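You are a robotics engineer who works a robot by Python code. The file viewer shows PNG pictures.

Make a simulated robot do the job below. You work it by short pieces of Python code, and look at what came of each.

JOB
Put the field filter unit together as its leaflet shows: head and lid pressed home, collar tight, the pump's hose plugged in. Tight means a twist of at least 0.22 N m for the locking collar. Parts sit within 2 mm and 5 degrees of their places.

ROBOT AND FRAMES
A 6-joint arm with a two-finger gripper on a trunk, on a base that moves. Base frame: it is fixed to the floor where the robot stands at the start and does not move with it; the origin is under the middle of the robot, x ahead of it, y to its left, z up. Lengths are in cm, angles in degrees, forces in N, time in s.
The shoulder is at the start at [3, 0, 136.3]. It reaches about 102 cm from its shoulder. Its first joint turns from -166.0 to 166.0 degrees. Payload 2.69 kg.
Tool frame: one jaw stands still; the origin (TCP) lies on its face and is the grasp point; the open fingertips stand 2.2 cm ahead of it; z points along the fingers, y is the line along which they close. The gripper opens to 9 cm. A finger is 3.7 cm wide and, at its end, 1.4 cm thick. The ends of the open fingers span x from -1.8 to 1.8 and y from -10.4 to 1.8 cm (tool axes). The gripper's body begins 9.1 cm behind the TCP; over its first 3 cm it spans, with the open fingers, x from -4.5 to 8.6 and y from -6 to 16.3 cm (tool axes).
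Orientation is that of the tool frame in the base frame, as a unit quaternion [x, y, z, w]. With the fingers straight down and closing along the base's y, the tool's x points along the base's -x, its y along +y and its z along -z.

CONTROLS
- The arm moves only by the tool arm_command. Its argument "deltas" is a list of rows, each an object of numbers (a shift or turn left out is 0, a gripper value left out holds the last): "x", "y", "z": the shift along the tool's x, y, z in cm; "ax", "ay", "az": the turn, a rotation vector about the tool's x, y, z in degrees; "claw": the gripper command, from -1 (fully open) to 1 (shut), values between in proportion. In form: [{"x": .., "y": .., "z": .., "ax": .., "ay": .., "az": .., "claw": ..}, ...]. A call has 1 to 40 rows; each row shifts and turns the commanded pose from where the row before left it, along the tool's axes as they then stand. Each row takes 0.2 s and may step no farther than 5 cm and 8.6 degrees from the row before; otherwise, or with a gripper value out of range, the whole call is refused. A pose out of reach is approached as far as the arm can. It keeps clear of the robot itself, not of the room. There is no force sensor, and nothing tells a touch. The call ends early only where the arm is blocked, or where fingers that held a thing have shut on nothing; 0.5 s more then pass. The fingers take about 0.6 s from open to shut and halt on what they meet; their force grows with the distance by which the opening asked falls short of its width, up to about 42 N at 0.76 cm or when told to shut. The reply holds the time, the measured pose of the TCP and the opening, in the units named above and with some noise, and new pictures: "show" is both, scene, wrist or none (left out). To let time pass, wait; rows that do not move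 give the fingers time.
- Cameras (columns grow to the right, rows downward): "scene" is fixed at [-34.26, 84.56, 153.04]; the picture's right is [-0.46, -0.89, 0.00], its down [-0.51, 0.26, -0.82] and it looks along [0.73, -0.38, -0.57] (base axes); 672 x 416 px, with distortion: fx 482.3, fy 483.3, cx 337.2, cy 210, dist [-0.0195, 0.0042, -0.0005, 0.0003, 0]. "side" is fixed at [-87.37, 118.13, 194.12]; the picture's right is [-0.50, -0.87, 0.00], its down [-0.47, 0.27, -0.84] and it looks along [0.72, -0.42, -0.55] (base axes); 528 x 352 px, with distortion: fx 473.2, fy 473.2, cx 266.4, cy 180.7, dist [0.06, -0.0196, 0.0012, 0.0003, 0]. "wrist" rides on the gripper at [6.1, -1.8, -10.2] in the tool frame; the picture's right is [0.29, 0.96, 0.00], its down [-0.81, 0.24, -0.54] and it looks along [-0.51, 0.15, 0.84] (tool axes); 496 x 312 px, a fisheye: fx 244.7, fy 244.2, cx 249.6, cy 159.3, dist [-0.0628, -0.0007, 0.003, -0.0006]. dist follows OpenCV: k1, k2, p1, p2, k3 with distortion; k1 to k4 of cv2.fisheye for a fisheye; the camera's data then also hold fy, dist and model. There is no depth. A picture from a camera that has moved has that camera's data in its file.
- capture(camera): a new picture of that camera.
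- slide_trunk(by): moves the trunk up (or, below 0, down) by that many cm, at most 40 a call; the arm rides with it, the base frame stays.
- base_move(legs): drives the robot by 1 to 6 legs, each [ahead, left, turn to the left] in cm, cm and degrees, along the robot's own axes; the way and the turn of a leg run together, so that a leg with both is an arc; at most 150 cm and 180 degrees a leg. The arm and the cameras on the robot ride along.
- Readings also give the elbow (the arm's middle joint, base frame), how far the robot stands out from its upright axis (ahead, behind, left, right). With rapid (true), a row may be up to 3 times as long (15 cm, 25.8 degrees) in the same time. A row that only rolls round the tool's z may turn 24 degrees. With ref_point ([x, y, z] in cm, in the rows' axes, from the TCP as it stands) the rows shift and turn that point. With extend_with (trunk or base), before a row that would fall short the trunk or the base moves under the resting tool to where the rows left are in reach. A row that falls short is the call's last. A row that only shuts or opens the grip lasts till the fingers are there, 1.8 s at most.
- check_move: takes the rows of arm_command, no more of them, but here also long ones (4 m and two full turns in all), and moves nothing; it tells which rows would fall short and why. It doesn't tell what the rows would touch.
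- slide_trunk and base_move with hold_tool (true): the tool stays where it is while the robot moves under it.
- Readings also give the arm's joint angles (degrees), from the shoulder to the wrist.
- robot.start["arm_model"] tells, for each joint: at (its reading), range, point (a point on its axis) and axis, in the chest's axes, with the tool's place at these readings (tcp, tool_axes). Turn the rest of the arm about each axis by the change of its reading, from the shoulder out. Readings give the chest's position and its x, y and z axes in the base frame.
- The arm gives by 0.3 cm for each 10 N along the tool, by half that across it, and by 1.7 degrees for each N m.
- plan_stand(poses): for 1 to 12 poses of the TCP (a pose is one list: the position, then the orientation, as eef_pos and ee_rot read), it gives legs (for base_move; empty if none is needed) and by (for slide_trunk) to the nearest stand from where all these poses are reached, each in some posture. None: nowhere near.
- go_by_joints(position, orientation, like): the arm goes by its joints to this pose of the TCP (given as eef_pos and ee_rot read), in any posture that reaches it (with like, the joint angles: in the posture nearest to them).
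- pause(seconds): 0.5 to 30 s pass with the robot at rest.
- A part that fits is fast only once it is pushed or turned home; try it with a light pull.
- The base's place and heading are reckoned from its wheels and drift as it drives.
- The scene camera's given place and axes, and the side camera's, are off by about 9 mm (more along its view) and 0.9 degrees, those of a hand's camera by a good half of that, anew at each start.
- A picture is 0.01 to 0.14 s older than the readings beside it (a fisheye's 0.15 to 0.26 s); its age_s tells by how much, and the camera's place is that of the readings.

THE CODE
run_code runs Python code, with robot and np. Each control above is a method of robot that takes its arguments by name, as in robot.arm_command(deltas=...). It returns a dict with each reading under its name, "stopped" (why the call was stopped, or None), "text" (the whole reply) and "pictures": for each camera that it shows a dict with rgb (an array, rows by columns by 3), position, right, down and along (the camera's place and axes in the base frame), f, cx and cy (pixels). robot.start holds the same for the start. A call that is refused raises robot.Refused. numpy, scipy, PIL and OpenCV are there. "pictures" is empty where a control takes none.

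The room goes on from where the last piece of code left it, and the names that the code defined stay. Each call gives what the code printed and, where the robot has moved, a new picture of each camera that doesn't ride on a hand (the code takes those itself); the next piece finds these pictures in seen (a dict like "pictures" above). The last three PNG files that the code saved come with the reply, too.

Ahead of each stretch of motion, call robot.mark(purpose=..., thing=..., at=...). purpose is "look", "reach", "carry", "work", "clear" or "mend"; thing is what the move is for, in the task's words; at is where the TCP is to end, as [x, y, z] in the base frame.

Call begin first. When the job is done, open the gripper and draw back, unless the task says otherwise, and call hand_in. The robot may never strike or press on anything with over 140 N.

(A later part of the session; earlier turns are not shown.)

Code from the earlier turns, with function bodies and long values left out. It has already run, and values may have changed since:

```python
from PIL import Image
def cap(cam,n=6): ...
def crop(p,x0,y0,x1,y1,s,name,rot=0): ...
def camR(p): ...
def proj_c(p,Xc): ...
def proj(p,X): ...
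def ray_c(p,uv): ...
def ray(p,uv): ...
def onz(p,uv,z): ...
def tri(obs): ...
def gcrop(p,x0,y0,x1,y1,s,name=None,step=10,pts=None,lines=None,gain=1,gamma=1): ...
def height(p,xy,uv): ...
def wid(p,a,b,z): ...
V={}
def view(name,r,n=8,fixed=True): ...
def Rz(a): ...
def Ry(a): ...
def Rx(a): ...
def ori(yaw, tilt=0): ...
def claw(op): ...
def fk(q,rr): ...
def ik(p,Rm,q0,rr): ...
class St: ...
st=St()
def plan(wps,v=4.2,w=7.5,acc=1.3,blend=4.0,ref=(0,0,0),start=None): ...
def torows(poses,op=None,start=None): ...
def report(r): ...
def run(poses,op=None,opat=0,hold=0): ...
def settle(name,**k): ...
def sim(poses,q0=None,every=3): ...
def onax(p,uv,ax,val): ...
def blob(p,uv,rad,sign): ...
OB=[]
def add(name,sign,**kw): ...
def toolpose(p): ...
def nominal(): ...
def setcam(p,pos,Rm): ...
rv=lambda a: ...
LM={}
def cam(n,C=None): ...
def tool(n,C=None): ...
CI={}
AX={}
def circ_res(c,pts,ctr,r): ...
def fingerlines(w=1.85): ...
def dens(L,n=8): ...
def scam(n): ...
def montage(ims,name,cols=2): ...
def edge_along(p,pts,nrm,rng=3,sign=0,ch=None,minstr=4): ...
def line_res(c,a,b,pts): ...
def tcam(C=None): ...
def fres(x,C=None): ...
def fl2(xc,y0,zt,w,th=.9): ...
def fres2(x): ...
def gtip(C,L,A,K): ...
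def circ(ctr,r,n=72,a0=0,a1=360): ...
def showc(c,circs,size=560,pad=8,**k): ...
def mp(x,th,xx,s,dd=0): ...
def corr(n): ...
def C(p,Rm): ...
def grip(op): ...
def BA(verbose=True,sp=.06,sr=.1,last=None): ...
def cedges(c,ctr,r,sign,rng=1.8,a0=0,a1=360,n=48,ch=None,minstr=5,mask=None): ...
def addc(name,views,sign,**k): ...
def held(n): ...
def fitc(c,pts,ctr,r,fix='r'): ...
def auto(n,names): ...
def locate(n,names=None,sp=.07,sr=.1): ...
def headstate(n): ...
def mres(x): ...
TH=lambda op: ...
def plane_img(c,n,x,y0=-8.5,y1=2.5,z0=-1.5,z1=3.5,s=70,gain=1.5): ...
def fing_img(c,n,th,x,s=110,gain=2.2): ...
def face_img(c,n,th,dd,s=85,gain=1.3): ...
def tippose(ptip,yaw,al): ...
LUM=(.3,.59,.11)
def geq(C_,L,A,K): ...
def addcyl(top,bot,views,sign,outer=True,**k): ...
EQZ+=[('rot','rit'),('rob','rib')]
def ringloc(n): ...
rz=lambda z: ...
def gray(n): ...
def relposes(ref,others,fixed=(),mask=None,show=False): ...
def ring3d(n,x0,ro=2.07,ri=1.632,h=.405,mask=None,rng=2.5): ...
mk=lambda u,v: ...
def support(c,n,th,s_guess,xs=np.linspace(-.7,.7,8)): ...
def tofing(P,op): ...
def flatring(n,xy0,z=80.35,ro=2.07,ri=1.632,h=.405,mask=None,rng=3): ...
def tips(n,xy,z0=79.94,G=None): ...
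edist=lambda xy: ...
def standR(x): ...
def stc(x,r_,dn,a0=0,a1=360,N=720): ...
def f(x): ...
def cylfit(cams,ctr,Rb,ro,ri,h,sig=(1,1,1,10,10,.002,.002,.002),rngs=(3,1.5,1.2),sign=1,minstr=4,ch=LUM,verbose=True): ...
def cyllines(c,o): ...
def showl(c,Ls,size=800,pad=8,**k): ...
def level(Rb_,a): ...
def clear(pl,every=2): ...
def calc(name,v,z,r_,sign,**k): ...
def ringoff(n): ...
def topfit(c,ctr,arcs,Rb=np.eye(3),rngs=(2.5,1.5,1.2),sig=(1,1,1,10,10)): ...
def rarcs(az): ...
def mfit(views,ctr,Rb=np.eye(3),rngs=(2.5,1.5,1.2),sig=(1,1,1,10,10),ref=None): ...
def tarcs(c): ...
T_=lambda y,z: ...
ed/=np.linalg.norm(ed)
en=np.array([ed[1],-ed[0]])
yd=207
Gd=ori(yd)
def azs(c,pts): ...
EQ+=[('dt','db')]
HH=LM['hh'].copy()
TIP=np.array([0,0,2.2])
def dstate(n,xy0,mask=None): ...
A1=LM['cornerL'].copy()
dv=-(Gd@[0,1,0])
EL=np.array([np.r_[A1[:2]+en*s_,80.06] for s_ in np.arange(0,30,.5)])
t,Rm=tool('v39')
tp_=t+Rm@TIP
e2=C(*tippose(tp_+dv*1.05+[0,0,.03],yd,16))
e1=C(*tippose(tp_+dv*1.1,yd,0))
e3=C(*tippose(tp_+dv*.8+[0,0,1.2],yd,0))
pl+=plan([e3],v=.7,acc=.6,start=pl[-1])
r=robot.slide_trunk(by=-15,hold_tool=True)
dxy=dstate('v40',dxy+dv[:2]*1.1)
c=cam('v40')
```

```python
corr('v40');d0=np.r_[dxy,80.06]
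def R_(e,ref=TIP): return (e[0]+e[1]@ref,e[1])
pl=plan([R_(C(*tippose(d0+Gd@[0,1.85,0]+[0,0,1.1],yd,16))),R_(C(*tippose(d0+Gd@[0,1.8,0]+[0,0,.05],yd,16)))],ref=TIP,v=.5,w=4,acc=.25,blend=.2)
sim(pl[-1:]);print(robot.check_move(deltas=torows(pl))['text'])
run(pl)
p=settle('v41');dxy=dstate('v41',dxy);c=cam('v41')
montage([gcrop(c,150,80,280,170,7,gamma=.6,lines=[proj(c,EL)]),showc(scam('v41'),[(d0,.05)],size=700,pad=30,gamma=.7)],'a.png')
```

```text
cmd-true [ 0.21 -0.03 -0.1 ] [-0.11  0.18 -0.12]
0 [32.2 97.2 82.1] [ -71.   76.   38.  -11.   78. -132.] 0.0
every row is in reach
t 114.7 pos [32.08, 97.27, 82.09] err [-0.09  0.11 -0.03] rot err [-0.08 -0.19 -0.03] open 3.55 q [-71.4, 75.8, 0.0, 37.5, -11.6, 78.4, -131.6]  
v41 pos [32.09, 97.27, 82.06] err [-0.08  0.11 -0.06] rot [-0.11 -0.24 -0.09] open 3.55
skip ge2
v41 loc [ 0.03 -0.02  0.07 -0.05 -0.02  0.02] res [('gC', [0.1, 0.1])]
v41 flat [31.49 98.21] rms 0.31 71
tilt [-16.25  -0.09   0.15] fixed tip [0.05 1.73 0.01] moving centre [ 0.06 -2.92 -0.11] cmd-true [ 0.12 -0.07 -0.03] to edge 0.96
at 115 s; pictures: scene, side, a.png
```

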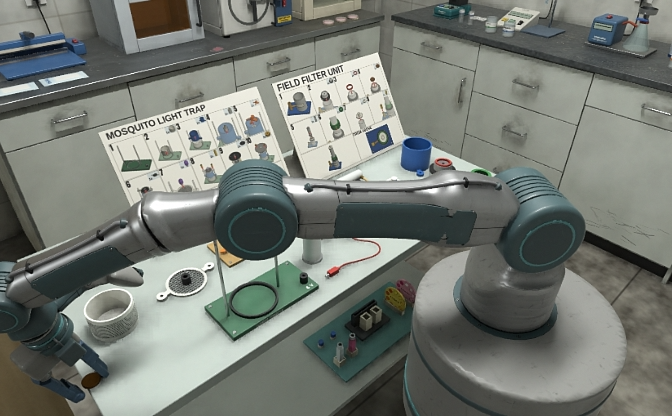

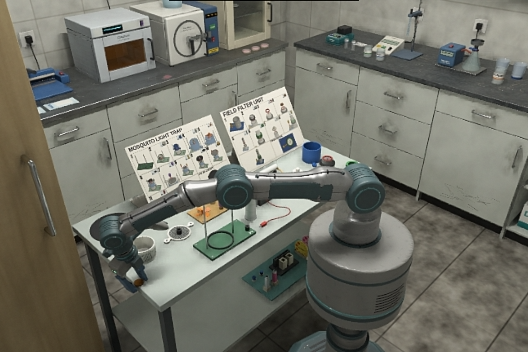

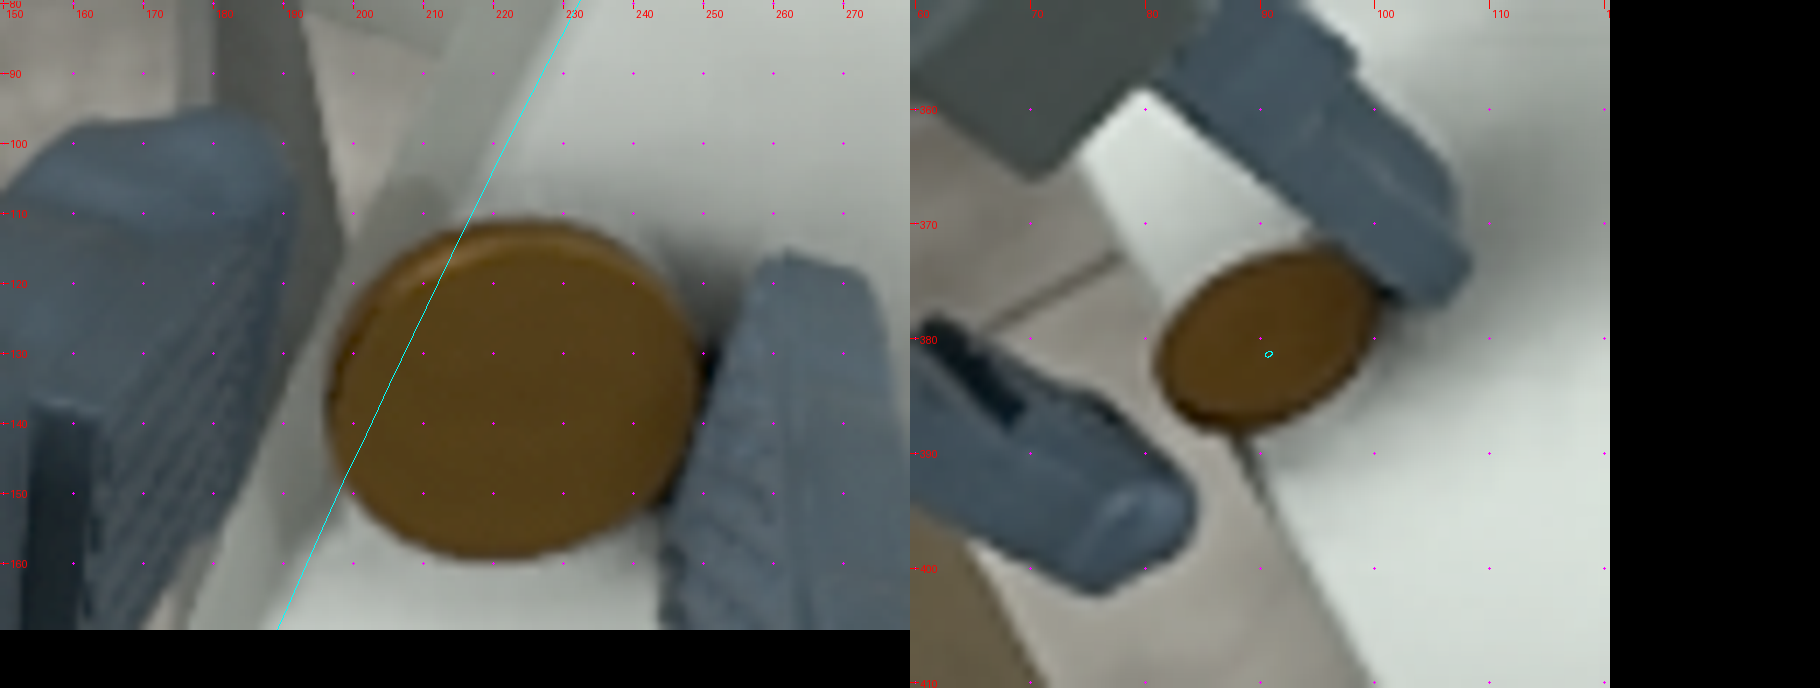

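```python
grip(2.68)
p=settle('v42');dxy2=dstate('v42',dxy,mask=lambda u,v:203<u<246);c=cam('v42');t,Rm=tool('v42')
dm=lambda u,v:not(u<204 and 115<v<152) and not(u>245 and 125<v<155)
od=cylfit([(held('v42'),dm)],Rm.T@(np.r_[dxy2,80.265]-t),Rm.T,1.565,0,.37,sig=(.3,.3,.1,10,10,.002,.002,.002))
montage([gcrop(c,150,80,280,170,7,gamma=.6),showc(scam('v42'),[(d0,.05)],size=700,pad=30,gamma=.7)],'a.png')
```

```text
t 116.3 pos [32.06, 97.18, 82.27] err [-0.11  0.02  0.15] rot err [-0.11 -0.08 -0.04] open 2.93 q [-71.4, 75.6, 0.0, 38.0, -11.6, 78.2, -131.6]  
v42 pos [32.07, 97.19, 82.26] err [-0.1   0.03  0.14] rot [-0.1  -0.17  0.06] open 2.93
skip ge2
v42 loc [ 0.01 -0.02  0.05 -0.04 -0.01  0.  ] res [('gC', [0.1, 0.1])]
v42 flat [31.45 97.96] rms 0.22 52
tilt [-16.2   -0.17   0.08] fixed tip [ 0.13  1.59 -0.12] moving centre [ 0.14 -2.51 -0.44] cmd-true [ 0.15  0.01 -0.16] to edge 1.19
centre [-0.13 -1.5   1.66] axis [ 0.015  0.284 -0.959] rot [-0.2  1.1] ro ri h [1.565 0.    0.37 ] rms 0.18 59 sd [0.04 0.01 0.07 0.95 1.36 0.   0.   0.  ]
at 117 s; pictures: scene, side, a.png
```

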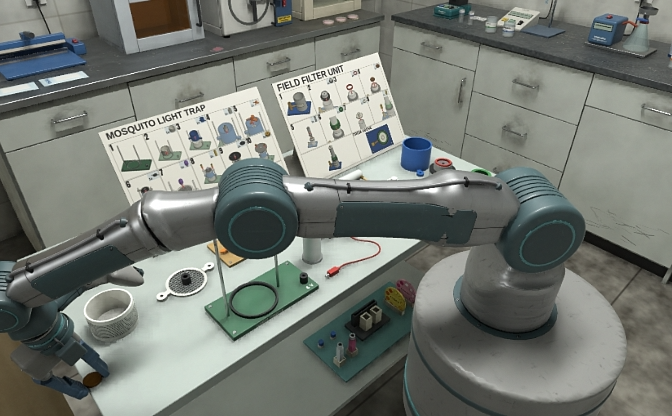

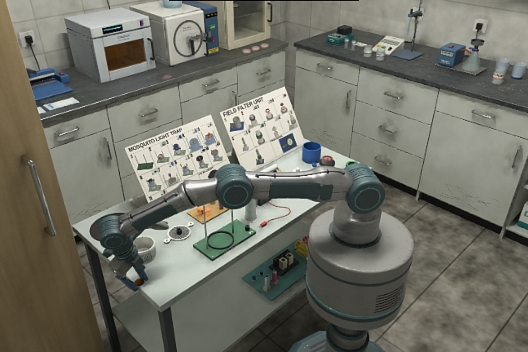

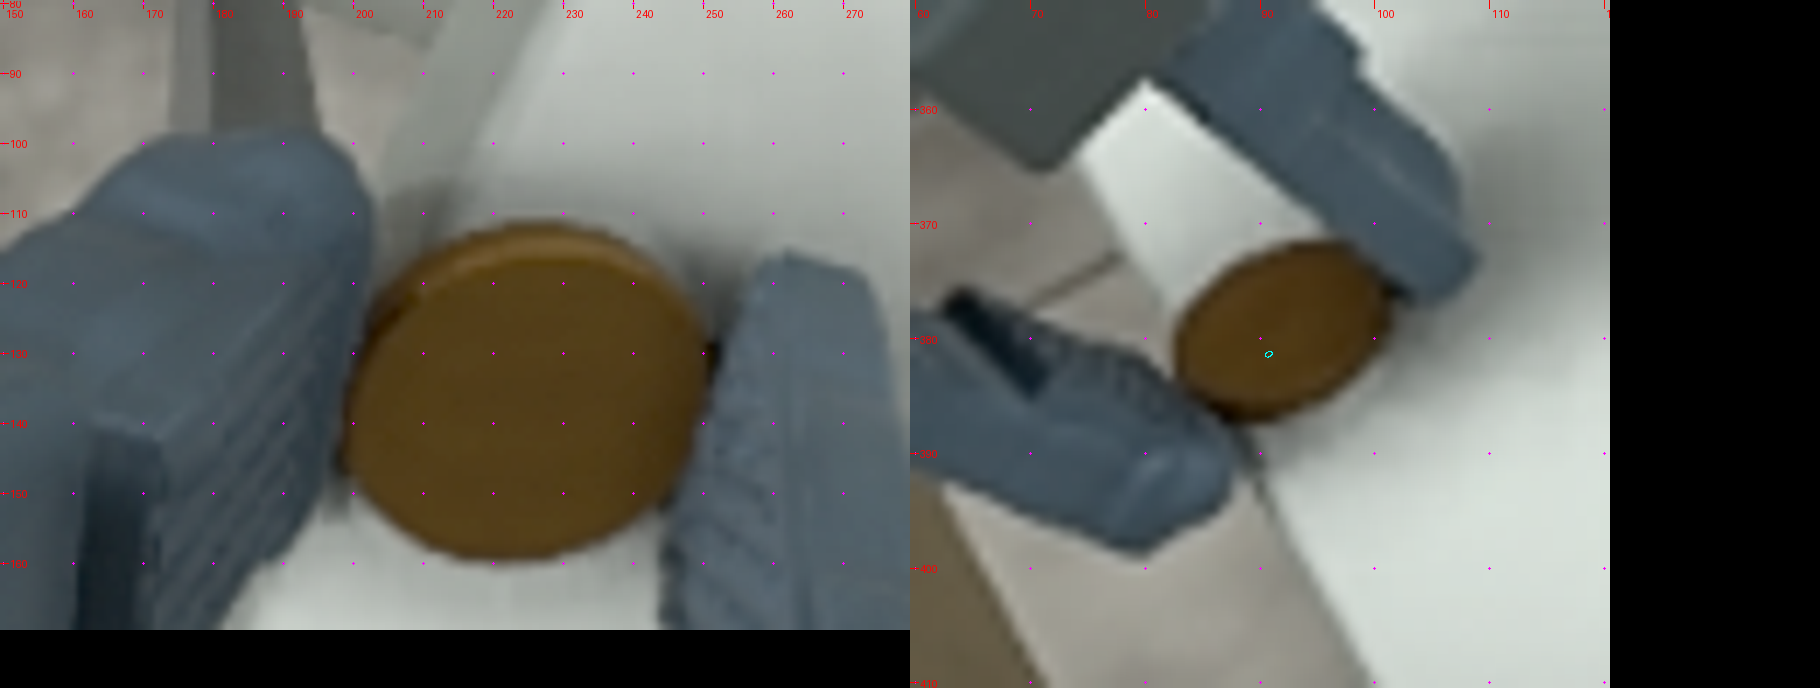

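```python
robot.mark(purpose='carry',thing='brown filter disc',at=[51.5,8.0,93.0])
run(plan([(st.p+[0,0,.9],st.R),(st.p+[0,0,1.4]-dv*2.5,st.R)],v=.8,acc=.25,blend=.2))
p=settle('v43');c=held('v43')
od2=cylfit([(c,dm)],od[0],od[1],1.565,0,.37,sig=(.3,.3,.1,10,10,.002,.002,.002))
montage([gcrop(c,150,80,280,170,7,gamma=.6),showc(scam('v43'),[(d0-dv*2,.05)],size=700,pad=30,gamma=.7)],'a.png')
```

```text
t 118.8 pos [33.05, 94.84, 83.47] err [-0.25 -0.1  -0.05] rot err [-0.11 -0.08 -0.04] open 2.93 q [-70.1, 69.7, 0.0, 48.3, -12.1, 73.5, -131.8]  
v43 pos [33.07, 94.83, 83.48] err [-0.23 -0.11 -0.04] rot [-0.24 -0.15  0.09] open 2.93
centre [-0.24 -1.42  1.7 ] axis [-0.107  0.334 -0.937] rot [ 5.9 -4.9] ro ri h [1.565 0.    0.37 ] rms 0.23 51 sd [0.04 0.01 0.08 0.8  1.19 0.   0.   0.  ]
at 119 s; pictures: scene, side, a.png
```

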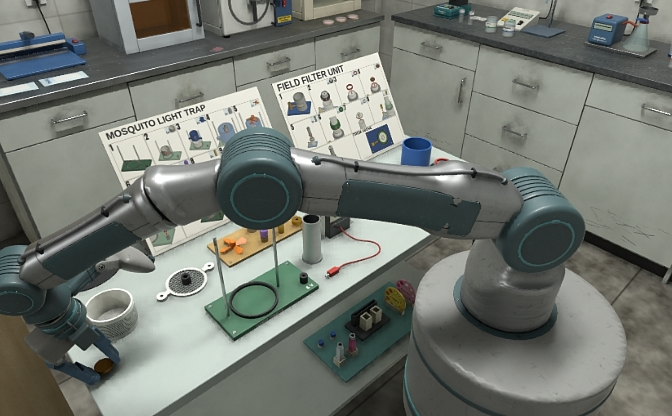

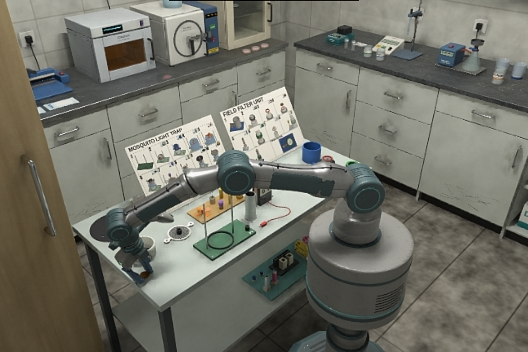

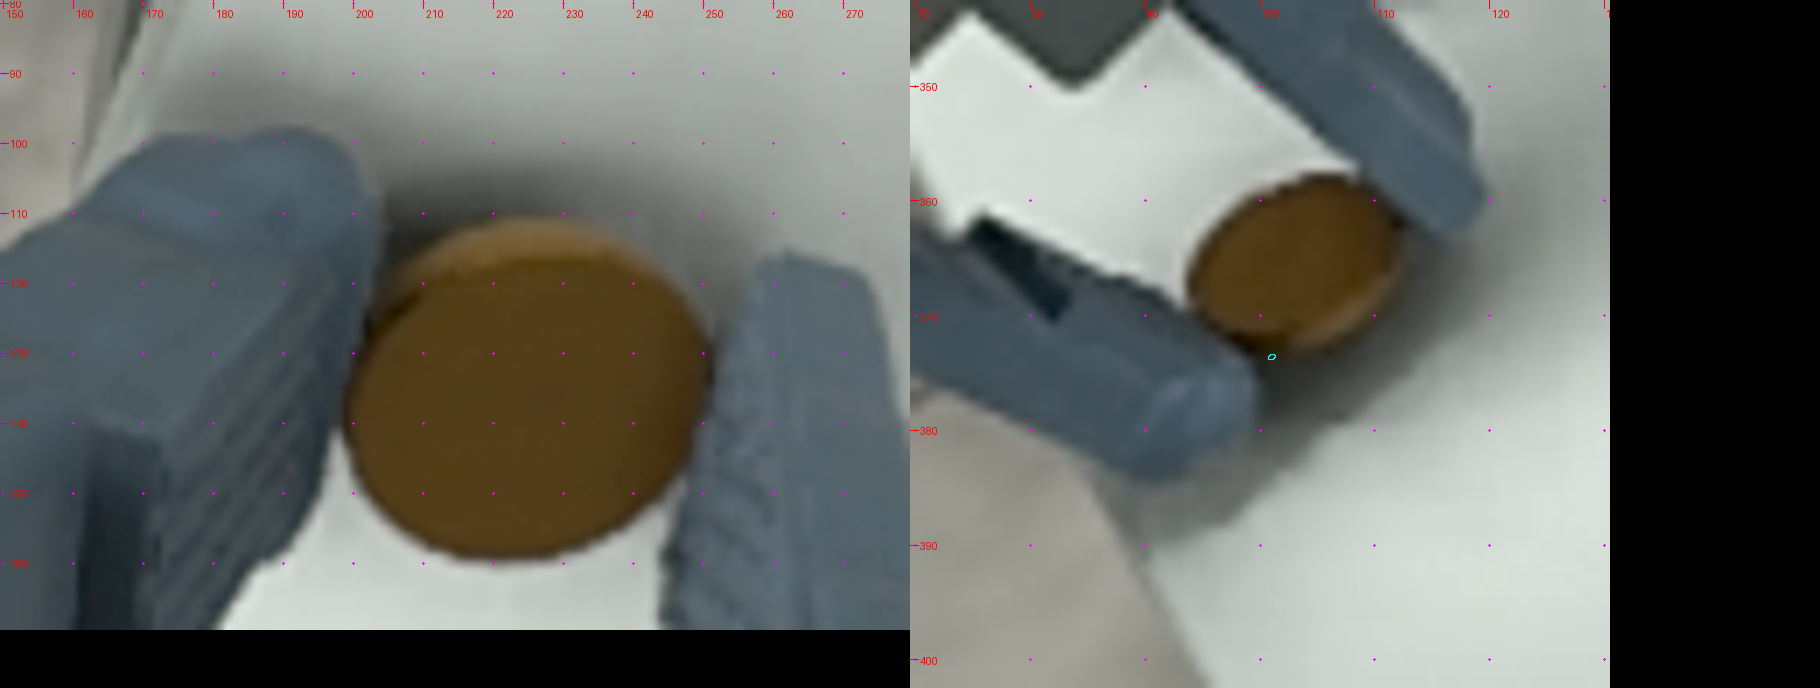

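```python
dh=od[0].copy();da=od[1][:,2].copy();yp=115;Rq=level(ori(yp)@Rx(-16),da);Gp=ori(yp)
st.dp=np.array([.15,-.05,-.1]);st.dR=np.eye(3)
cur=st.p+st.R@dh
pl=plan([(np.r_[cur[:2]+[.5,-1],106.5],st.R),((46,45,106.5),level(ori(160)@Rx(-16),da)),(HH+[0,1,10],Rq),(HH+[0,0,3.8]+st.dp,Rq)],ref=dh,v=4,acc=.8,blend=4)
print(len(pl));sim(pl,every=4);print(robot.check_move(deltas=torows(pl)[:40])['text'])
run(pl)
p=settle('v44');c=cam('v44')
gcrop(c,0,0,496,312,3,'a.png',step=20,pts=proj(c,np.array(list(LM.values()))))
gcrop(c,160,60,280,180,9,'b.png',gamma=.7)
```

```text
35
0 [33.3 94.9 84. ] [ -69.   70.   48.  -12.   74. -133.] 0.0
4 [33.5 94.5 93.9] [ -69.   62.   48.  -12.   81. -134.] 0.0
8 [ 34.2  92.1 108. ] [ -68.   52.   45.  -11.   94. -137.] 0.0
12 [ 37.9  77.  108.5] [ -58.   33.   80.  -11.   79. -129.] 0.0
16 [ 41.6  61.5 108.5] [ -45.   21.   99.  -11.   72. -127.] 0.0
20 [ 45.3  46.  108.5] [ -27.   15.  109.  -13.   68. -129.] 0.0
24 [ 48.   30.6 106.2] [  -6.   16.  111.  -14.   64. -130.] 0.0
28 [ 50.5  15.3 103.6] [  13.   24.  103.  -14.   64. -130.] 0.0
32 [51.9  6.9 97.7] [  22.   34.   96.  -14.   61. -128.] 0.0
34 [52.   6.6 95.9] [  22.   36.   97.  -14.   59. -128.] 0.0
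every row is in reach
t 127.4 pos [51.99, 6.62, 96.14] err [0.   0.05 0.2 ] rot err [ 0.04  0.   -0.05] open 2.93 q [21.7, 34.5, 0.0, 98.2, -14.4, 58.9, -127.4]  
v44 pos [52.0, 6.6, 96.15] err [0.01 0.03 0.21] rot [ 0.03  0.03 -0.07] open 2.93
at 128 s; pictures: scene, side, a.png, b.png
```

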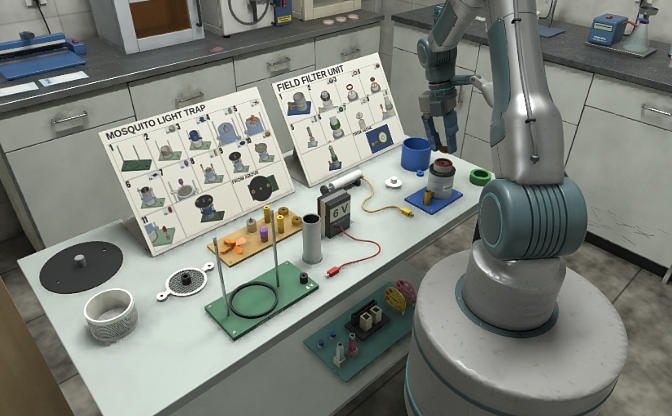

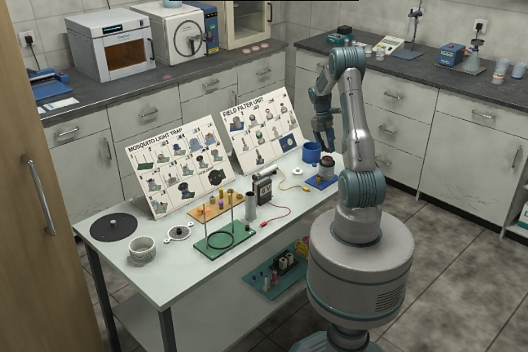

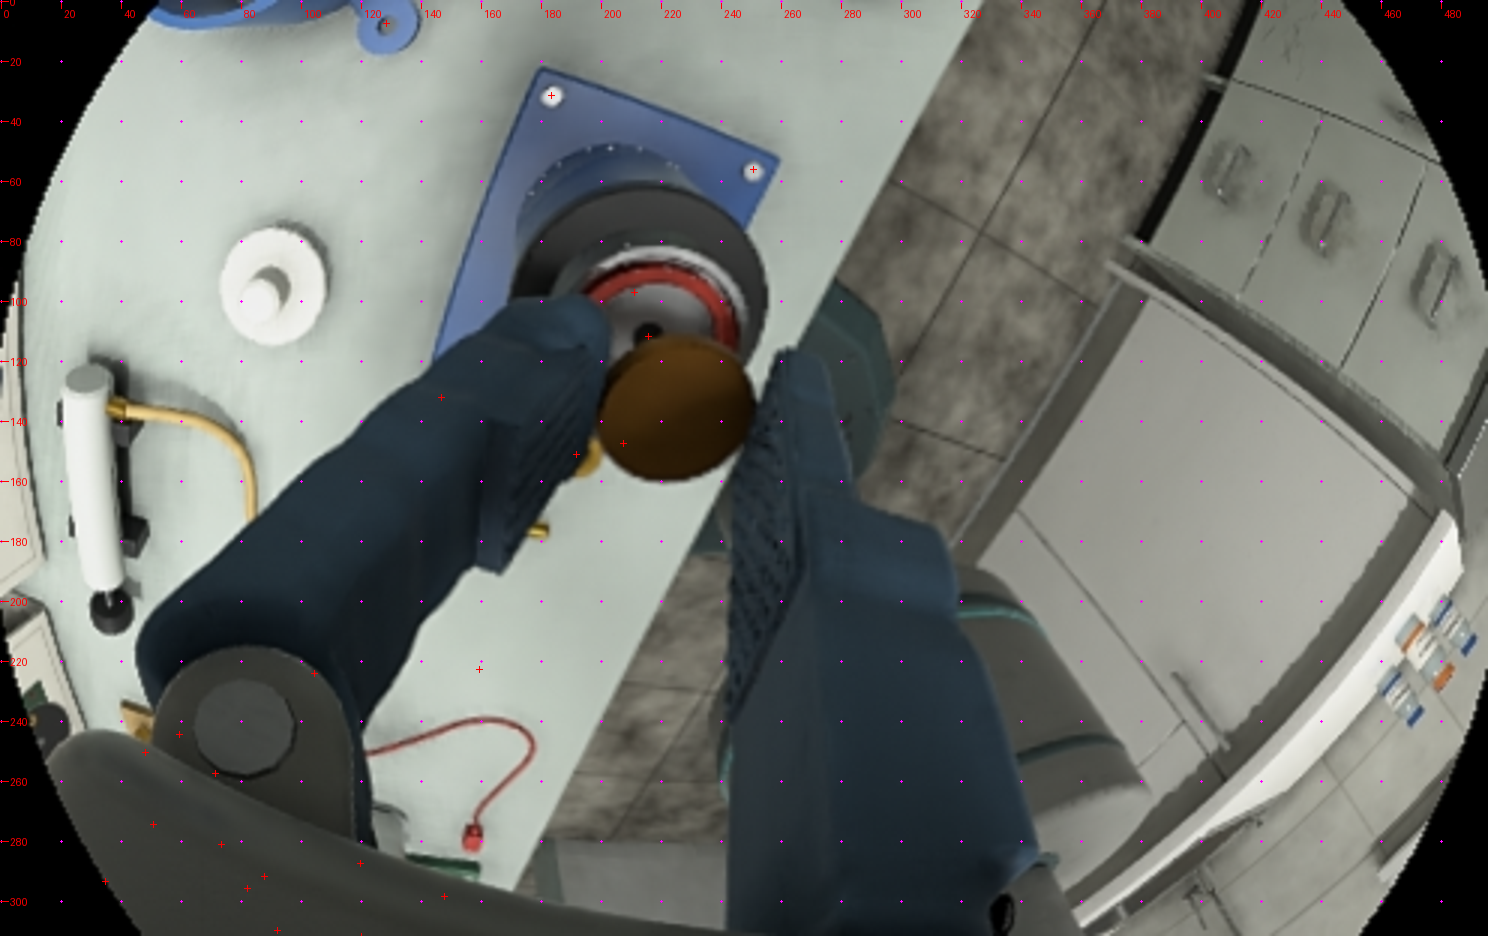

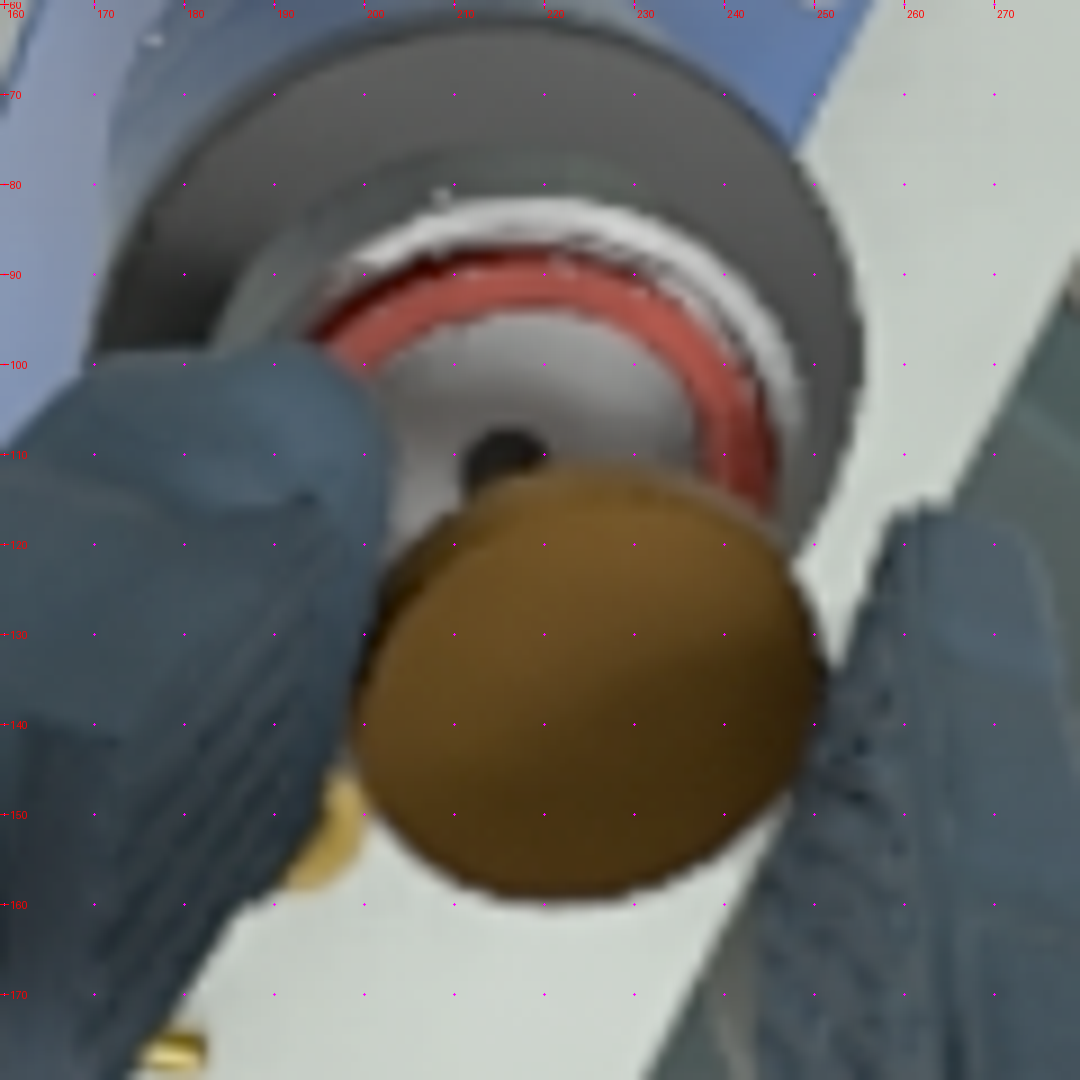

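```python
relposes('v39',['v38','v40'],fixed=['v38']);t,Rm=tool('v40');print('v40 tip',(t+Rm@TIP)[2])
relposes('v41',['v43','v42'],fixed=['v43'])
for n in ('v41','v42'):t,Rm=tool(n);print(n,t+Rm@TIP)
t,Rm=tool('v42');xy=flatring('v42',dxy2,z=80.45,ro=1.565,ri=0,h=.37,mask=dm);dh1=Rm.T@(np.r_[xy,80.265]-t);print(dh1,dh)
auto('v44',['bRF','bRN']);auto('v33',['bLN','bRN','bLF','ear','hh']);auto('v34',['bLN','bRN','bLF','ear','hh'])
OB[:]=[o for o in OB if o[1] not in('v37','v38','v39','v40','v41','v42')]
AX['rs']=HH[:2].copy();CI['rst']=('rs',HH[2]+.53,1.635);CI['rsb']=('rs',HH[2],1.635);EQ+=[('rst','rsb')]
locate('v44')
fm=lambda u,v:u>205 and v<108
for it in range(2):
    addcyl('rst','rsb',['v34'],-1,outer=False,ch=LUM,rng=1.5,minstr=3);addcyl('rst',None,['v44'],-1,outer=False,ch=(0,1,0),rng=1.5,mask=fm)
    Ls=BA(False,last=['v34','v44'] if it else None)
HH=LM['hh'].copy();print(HH,AX['rs']-HH[:2])
```

```text
points 32 median res 0.3041095920152941
v40 tip 81.29459902196395
points 69 median res 0.2859342633261501
v41 [32.3227 96.6856 80.0455]
v42 [32.3169 96.5967 80.0866]
v42 flat [31.51 98.  ] rms 0.23 52
[-0.0857 -1.4973  1.5769] [-0.1254 -1.4953  1.6585]
v44 loc [ 0.05 -0.02 -0.   -0.01 -0.03  0.02] res [('bRF', [-0.1, 0.0]), ('bRN', [0.1, -0.1])]
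he [ 0.29 -0.11 -0.71  0.39 -0.09  0.03] +- [0.03 0.02 0.05 0.07 0.05 0.04]
fin [52.71  7.14] z 88.00 r 3.093 +- [0.03 0.03] 0.06 0.011
rob [44.99 29.94] z 80.05 r 2.071 +- [0.03 0.03] 0.06 0.009
rot [44.99 29.94] z 80.46 r 2.070 +- [0.03 0.03] 0.06 0.009
rit [44.99 29.94] z 80.46 r 1.632 +- [0.03 0.03] 0.06 0.009
rib [44.99 29.94] z 80.05 r 1.631 +- [0.03 0.03] 0.06 0.009
db [34.2  92.82] z 80.08 r 1.566 +- [0.03 0.03] 0.07 0.012
dt [34.2  92.82] z 80.45 r 1.566 +- [0.03 0.03] 0.07 0.012
rst [52.68  7.17] z 90.79 r 1.631 +- [0.03 0.03] 0.08 0.018
rsb [52.68  7.17] z 90.35 r 1.631 +- [0.03 0.03] 0.08 0.017
v34 5 rms 0.05 [] [-0.02  0.04 -0.04  0.02  0.04 -0.01]
    rst 15 mean -0.13 rms 0.49
    rsb 29 mean -0.03 rms 0.32
v44 2 rms 0.05 [] [ 0.02 -0.02 -0.    0.   -0.03  0.02]
    rst 13 mean 0.03 rms 0.21
he [ 0.29 -0.11 -0.72  0.39 -0.09  0.03] +- [0.03 0.02 0.05 0.07 0.05 0.04]
fin [52.71  7.14] z 88.00 r 3.093 +- [0.03 0.03] 0.06 0.011
rob [44.99 29.94] z 80.05 r 2.071 +- [0.03 0.03] 0.06 0.009
rot [44.99 29.94] z 80.46 r 2.070 +- [0.03 0.03] 0.06 0.009
rit [44.99 29.94] z 80.46 r 1.632 +- [0.03 0.03] 0.06 0.009
rib [44.99 29.94] z 80.05 r 1.631 +- [0.03 0.03] 0.06 0.009
db [34.2  92.82] z 80.08 r 1.566 +- [0.03 0.03] 0.07 0.012
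dt [34.2  92.82] z 80.45 r 1.566 +- [0.03 0.03] 0.07 0.012
rst [52.68  7.17] z 90.78 r 1.624 +- [0.03 0.03] 0.08 0.017
rsb [52.68  7.17] z 90.37 r 1.624 +- [0.03 0.03] 0.08 0.017
[52.6662  7.121  90.2252] [0.0102 0.048 ]
at 128 s; pictures: none, as the robot has not moved
```

```python
dh=np.array([-.095,-1.497,1.595]);RC=np.r_[AX['rs']*.85+HH[:2]*.15,HH[2]];corr('v44')
run(plan([C(RC+Gp@[0,.02,0]+[0,0,1.35]-Rq@dh,Rq)],v=.9,acc=.3))
def discoff(n):
    locate(n,['bRF','bRN']);addcyl('rst',None,[n],-1,outer=False,ch=(0,1,0),rng=1.5,minstr=3,mask=lambda u,v:u>206 and v<110);t,Rm=locate(n);x=t+Rm@dh-RC
    print('disc-ring',np.round(x,2),'in hand axes',np.round(Gp.T@x,2),'axis',np.round(np.degrees(Rm@da)[:2],1),'cmd-true',np.round(st.p-t,2));return x
p=settle('v45');x=discoff('v45');c=cam('v45')
gcrop(c,160,60,280,180,9,'b.png',gamma=.7,lines=[proj(c,circ(RC+[0,0,.55],1.63))])
```

```text
cmd-true [-0.03  0.01 -0.2 ] [-0.07 -0.04 -0.  ]
t 129.3 pos [51.9, 6.84, 93.46] err [0.13 0.15 0.13] rot err [ 0.12 -0.37 -0.02] open 2.93 q [21.6, 36.3, 0.0, 99.9, -15.0, 55.2, -126.2]  
v45 pos [51.89, 6.83, 93.46] err [0.12 0.14 0.13] rot [ 0.06 -0.36 -0.1 ] open 2.93
v45 loc [-0.1  -0.03  0.03 -0.02  0.04  0.01] res [('bRF', [-0.0, 0.1]), ('bRN', [0.1, -0.1])]
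v45 loc [-0.1  -0.03  0.03 -0.02  0.04  0.01] res [('bRF', [-0.0, 0.1]), ('bRN', [0.1, -0.1])]
disc-ring [-0.04  0.09  1.34] in hand axes [-0.1  -0.   -1.34] axis [-0.4 -0. ] cmd-true [ 0.01 -0.09 -0.19]
at 130 s; pictures: scene, side, b.png
```

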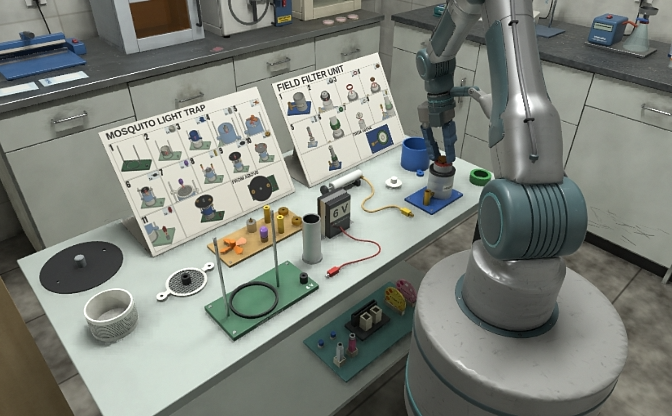

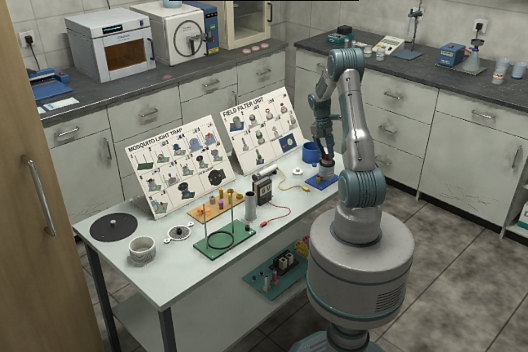

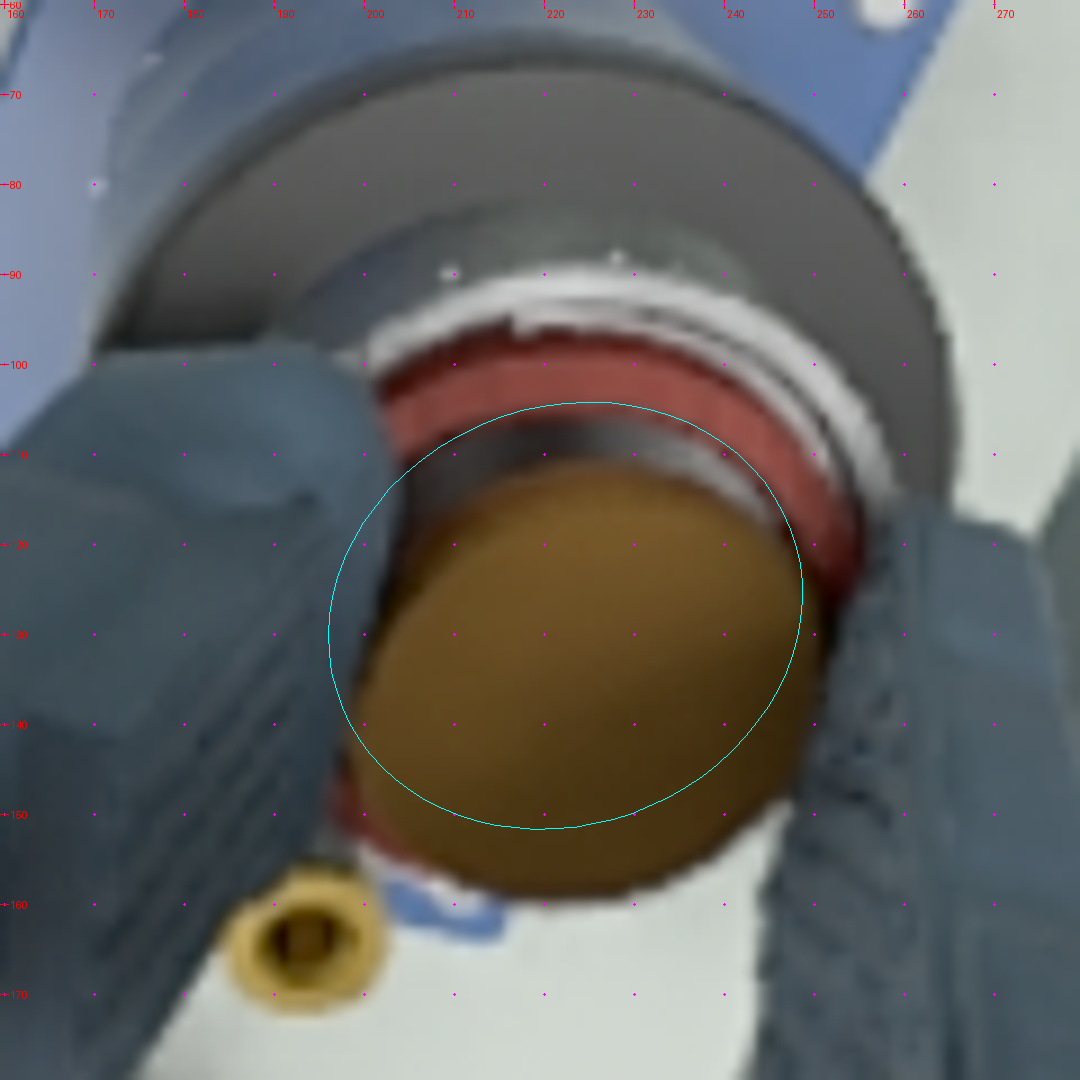

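```python
AX['port']=LM['port'][:2].copy();CI['pt']=('port',LM['port'][2],.95);CI['pi']=('port',LM['port'][2],.55);EQZ+=[('pt','pi')]
auto('v45',['bRF','bRN'])
for it in range(2):
    addc('pt',['v10','v14','v15','v33','v34','v2'],-1,ch=LUM,rng=2,n=30);addc('pi',['v10','v14','v15','v33','v34','v45'],1,ch=LUM,rng=1.5,n=30);addc('pt',['v45'],1,ch=LUM,rng=2,n=30,mask=lambda u,v:v>163)
    addc('rst',['v45'],0,ch=LUM,rng=2,n=90,minstr=4,mask=lambda u,v:u>206 and v<113)
    Ls=BA(False,last=['v33','v34','v44','v45'] if it else None)
HH=LM['hh'].copy();RC=np.r_[AX['rs'],HH[2]];t,Rm=tool('v45');x=t+Rm@dh-RC;print(x,Gp.T@x,AX['rs']-HH[:2])
c=cam('v45');g=dict(c);g['rgb']=np.repeat(gray('v45')[...,None],3,2)
gcrop(g,175,85,270,180,11,'b.png',gamma=.7,lines=[proj(c,circ(np.r_[RC[:2],CI['rst'][1]],1.63)),proj(c,circ(np.r_[AX['port'],CI['pt'][1]],CI['pt'][2]))]+cyllines(held('v45'),(dh,od[1],1.565,0,.37)))
```

```text
he [ 0.29 -0.1  -0.7   0.37 -0.1   0.01] +- [0.03 0.02 0.05 0.06 0.05 0.04]
fin [52.72  7.14] z 87.98 r 3.094 +- [0.03 0.03] 0.06 0.011
rob [45.   29.95] z 80.03 r 2.071 +- [0.02 0.02] 0.06 0.009
rot [45.   29.95] z 80.44 r 2.070 +- [0.02 0.02] 0.06 0.009
rit [45.   29.95] z 80.44 r 1.632 +- [0.02 0.02] 0.06 0.009
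rib [45.   29.95] z 80.03 r 1.631 +- [0.02 0.02] 0.06 0.009
db [34.2  92.82] z 80.07 r 1.566 +- [0.03 0.03] 0.07 0.012
dt [34.2  92.82] z 80.44 r 1.566 +- [0.03 0.03] 0.07 0.012
rst [52.71  7.19] z 90.70 r 1.622 +- [0.03 0.02] 0.07 0.016
rsb [52.71  7.19] z 90.34 r 1.622 +- [0.03 0.02] 0.07 0.016
pt [49.93 13.41] z 84.98 r 0.918 +- [0.02 0.02] 0.06 0.005
pi [49.93 13.41] z 84.98 r 0.552 +- [0.02 0.02] 0.06 0.005
v33 5 rms 0.08 [] [-0.03 -0.06  0.05 -0.05  0.03  0.01]
    pt 31 mean -0.03 rms 0.20
    pi 31 mean -0.07 rms 0.21
v34 5 rms 0.07 [] [-0.01  0.06 -0.04 -0.    0.05 -0.  ]
    rst 15 mean -0.15 rms 0.54
    rsb 29 mean -0.06 rms 0.34
    pt 31 mean 0.03 rms 0.23
    pi 31 mean -0.04 rms 0.23
v44 2 rms 0.02 [] [ 0.06 -0.01 -0.02 -0.01 -0.02  0.  ]
    rst 13 mean 0.02 rms 0.22
v45 2 rms 0.08 [] [-0.08 -0.05  0.02  0.04  0.    0.01]
    pi 26 mean 0.23 rms 0.31
    pt 15 mean 0.27 rms 0.31
    rst 21 mean 0.08 rms 0.76
he [ 0.29 -0.1  -0.7   0.37 -0.1   0.01] +- [0.03 0.02 0.05 0.06 0.05 0.04]
fin [52.72  7.14] z 87.98 r 3.094 +- [0.03 0.03] 0.06 0.011
rob [45.   29.95] z 80.03 r 2.071 +- [0.02 0.02] 0.06 0.009
rot [45.   29.95] z 80.44 r 2.070 +- [0.02 0.02] 0.06 0.009
rit [45.   29.95] z 80.44 r 1.632 +- [0.02 0.02] 0.06 0.009
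rib [45.   29.95] z 80.03 r 1.631 +- [0.02 0.02] 0.06 0.009
db [34.2  92.82] z 80.07 r 1.566 +- [0.03 0.03] 0.07 0.012
dt [34.2  92.82] z 80.44 r 1.566 +- [0.03 0.03] 0.07 0.012
rst [52.71  7.19] z 90.70 r 1.622 +- [0.03 0.02] 0.07 0.016
rsb [52.71  7.19] z 90.34 r 1.622 +- [0.03 0.02] 0.07 0.016
pt [49.93 13.41] z 84.97 r 0.919 +- [0.02 0.02] 0.06 0.005
pi [49.93 13.41] z 84.97 r 0.552 +- [0.02 0.02] 0.06 0.005
[-0.0448  0.0436  1.3563] [-0.0585  0.0222 -1.3563] [0.0232 0.0496]
at 130 s; pictures: b.png
```

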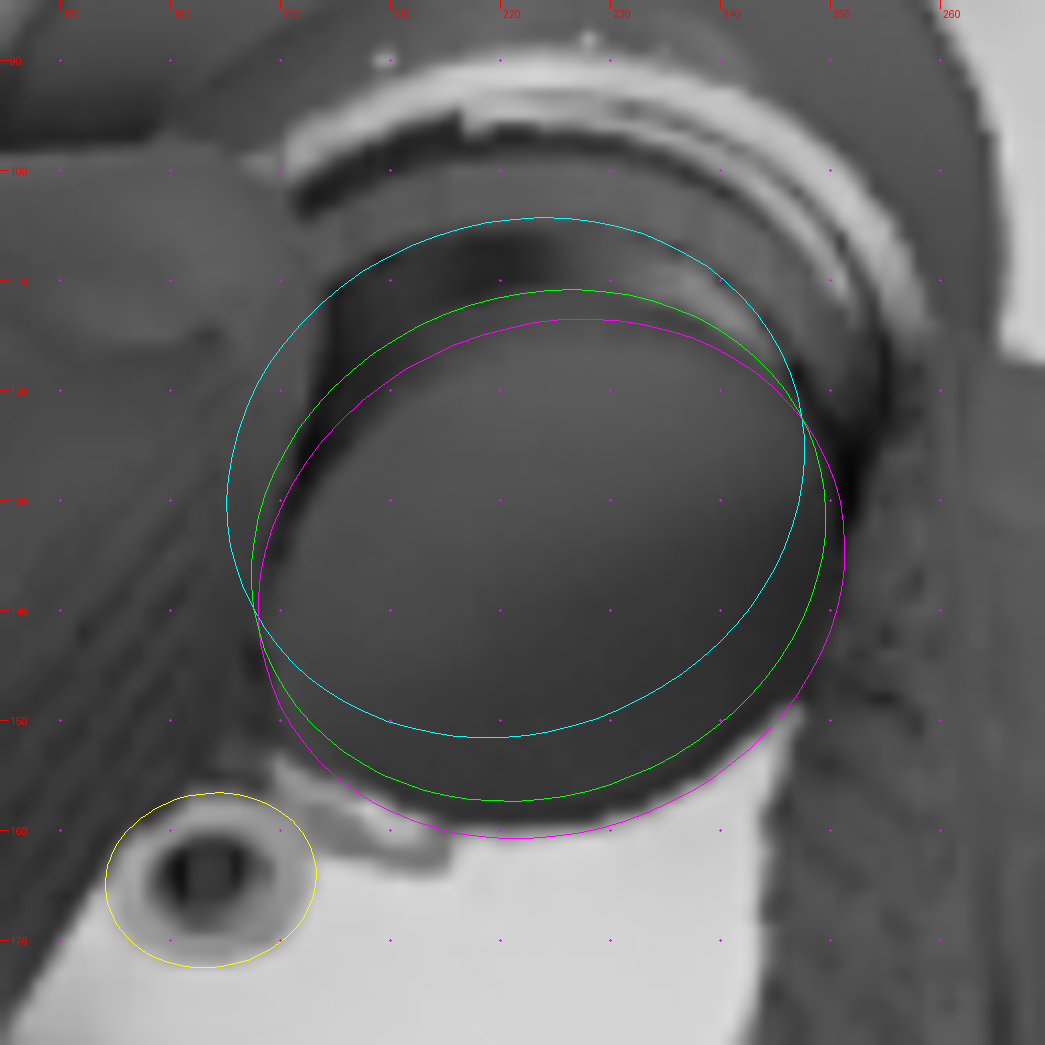

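```python
import inspect
robot.mark(purpose='clear',thing='filter disc',at=[51.8,6.8,93.4])
run([(st.p+np.array([0.02,-0.02,-0.08]),st.R)])
grip(3.4)
p=settle('v46')
c=cam('v46')
montage([gcrop(V['v45'] if 'rgb' in V['v45'] else cam('v45'),140,40,340,200,3.5,step=20),gcrop(c,140,40,340,200,3.5,step=20)],'a.png')
Image.fromarray(c['rgb']).resize((992,624)).save('b.png')
```

```text
t 130.2 pos [51.9, 6.82, 93.46] err [0.11 0.15 0.21] rot err [ 0.12 -0.37 -0.02] open 2.93 q [21.7, 36.3, 0.0, 99.9, -15.0, 55.2, -126.3]  
t 131.3 pos [51.85, 6.83, 93.4] err [0.06 0.16 0.15] rot err [ 0.23 -0.42  0.13] open 3.4 q [21.8, 36.4, 0.0, 99.7, -14.8, 55.2, -126.6]  
v46 pos [51.84, 6.82, 93.4] err [0.05 0.15 0.15] rot [ 0.25 -0.47  0.01] open 3.4
at 132 s; pictures: scene, side, a.png, b.png
```

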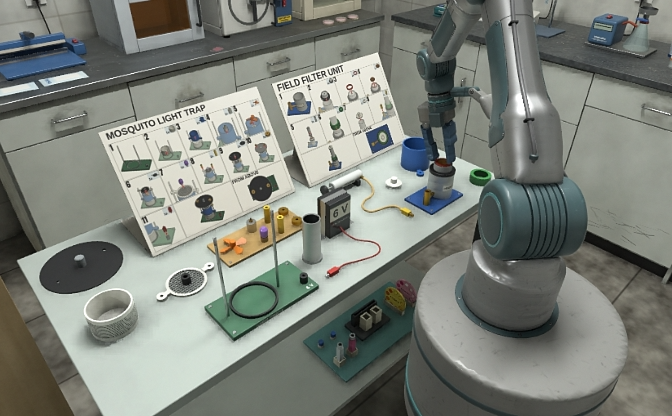

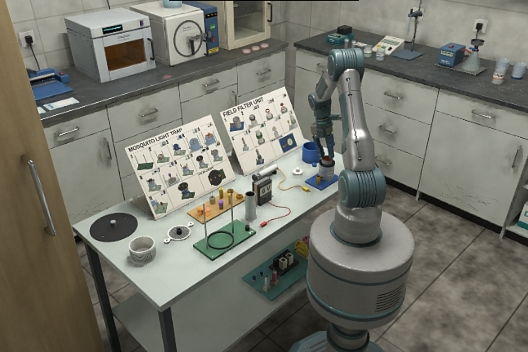

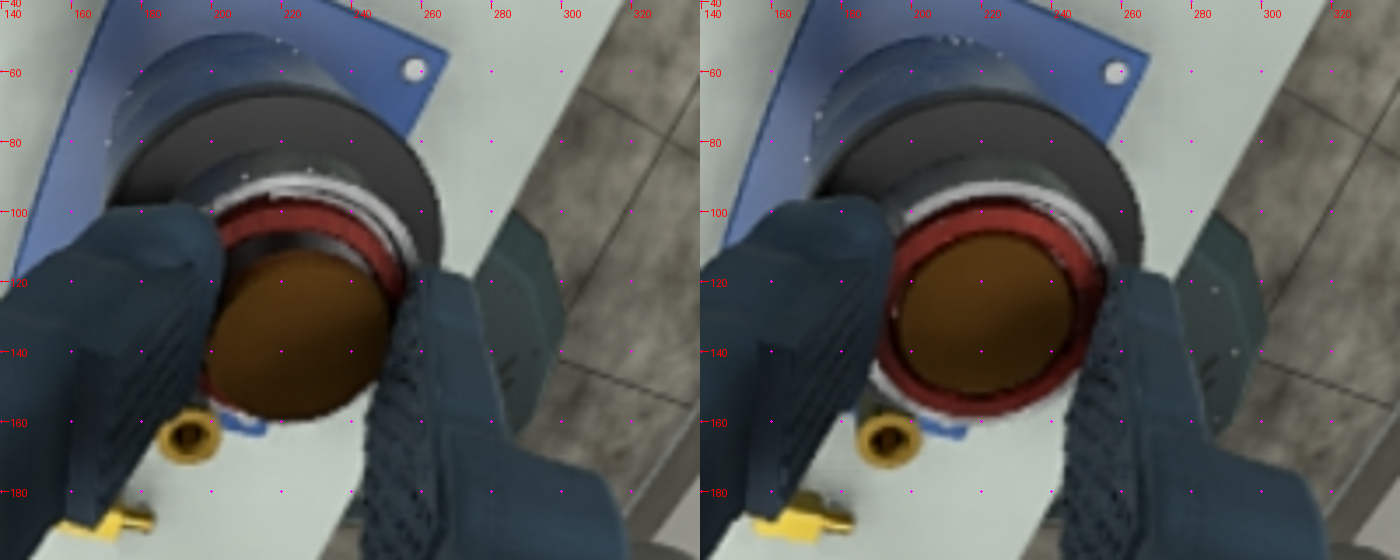

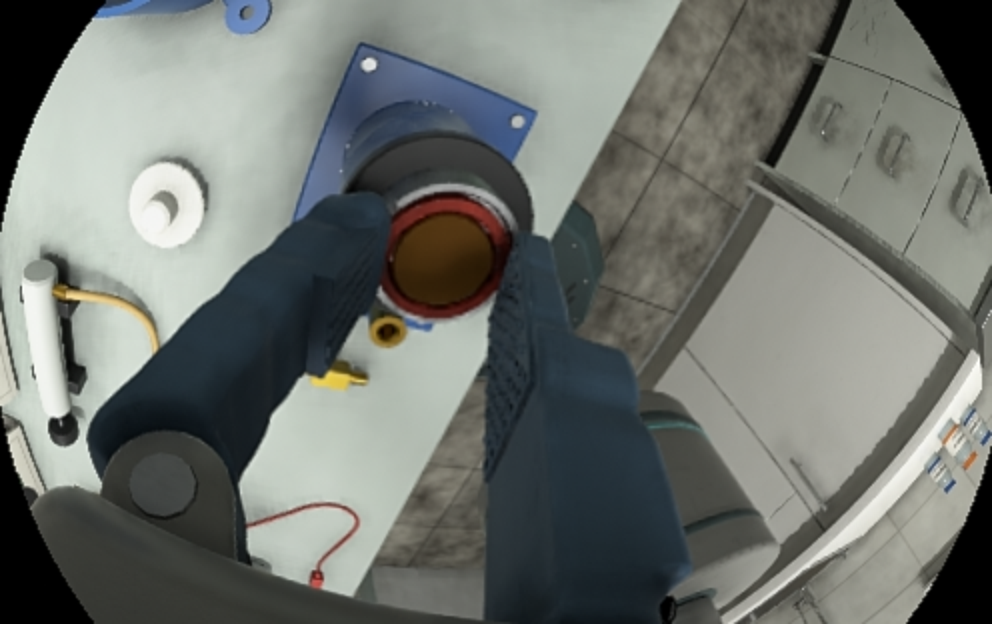

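```python
locate('v46',['bRF','bRN']);c=cam('v46')
print(RC,HH)
a=showc(c,[(np.r_[RC[:2],HH[2]+.4],1.565),(np.r_[RC[:2],HH[2]+.52],2.06)],size=680,gamma=.7)
b=showc(c,[(np.r_[RC[:2],HH[2]+.4],0.01),(np.r_[RC[:2],HH[2]+.52],2.06)],size=680,gamma=.7)
montage([a,b],'a.png')
s=scam('v46')
gcrop(s,270,50,410,190,7,name='b.png',step=0)
print(list(V.keys()))
```

```text
v46 loc [-0.07 -0.05  0.01 -0.02  0.03  0.03] res [('bRF', [0.0, 0.2]), ('bRN', [0.1, -0.2])]
[52.7083  7.1908 90.2075] [52.6851  7.1413 90.2075]
['v2', 'v3', 'v4', 'S', 'v5', 'v6', 'v7', 'v8', 'v9', 'w0', 'w1', 'v10', 'v11', 'v12', 'v13', 'v14', 'v15', 'v16', 'v17', 'v18', 'v19', 'v20', 'v21', 'v22', 'v23', 'v24', 'v25', 'v26', 'v27', 'v28', 'v29', 'v30', 'v31', 'v32', 'v33', 'v34', 'v35', 'v36', 'v37', 'v38', 'v39', 'v40', 'v41', 'v42', 'v43', 'v44', 'v45', 'v46']
at 132 s; pictures: a.png, b.png
```

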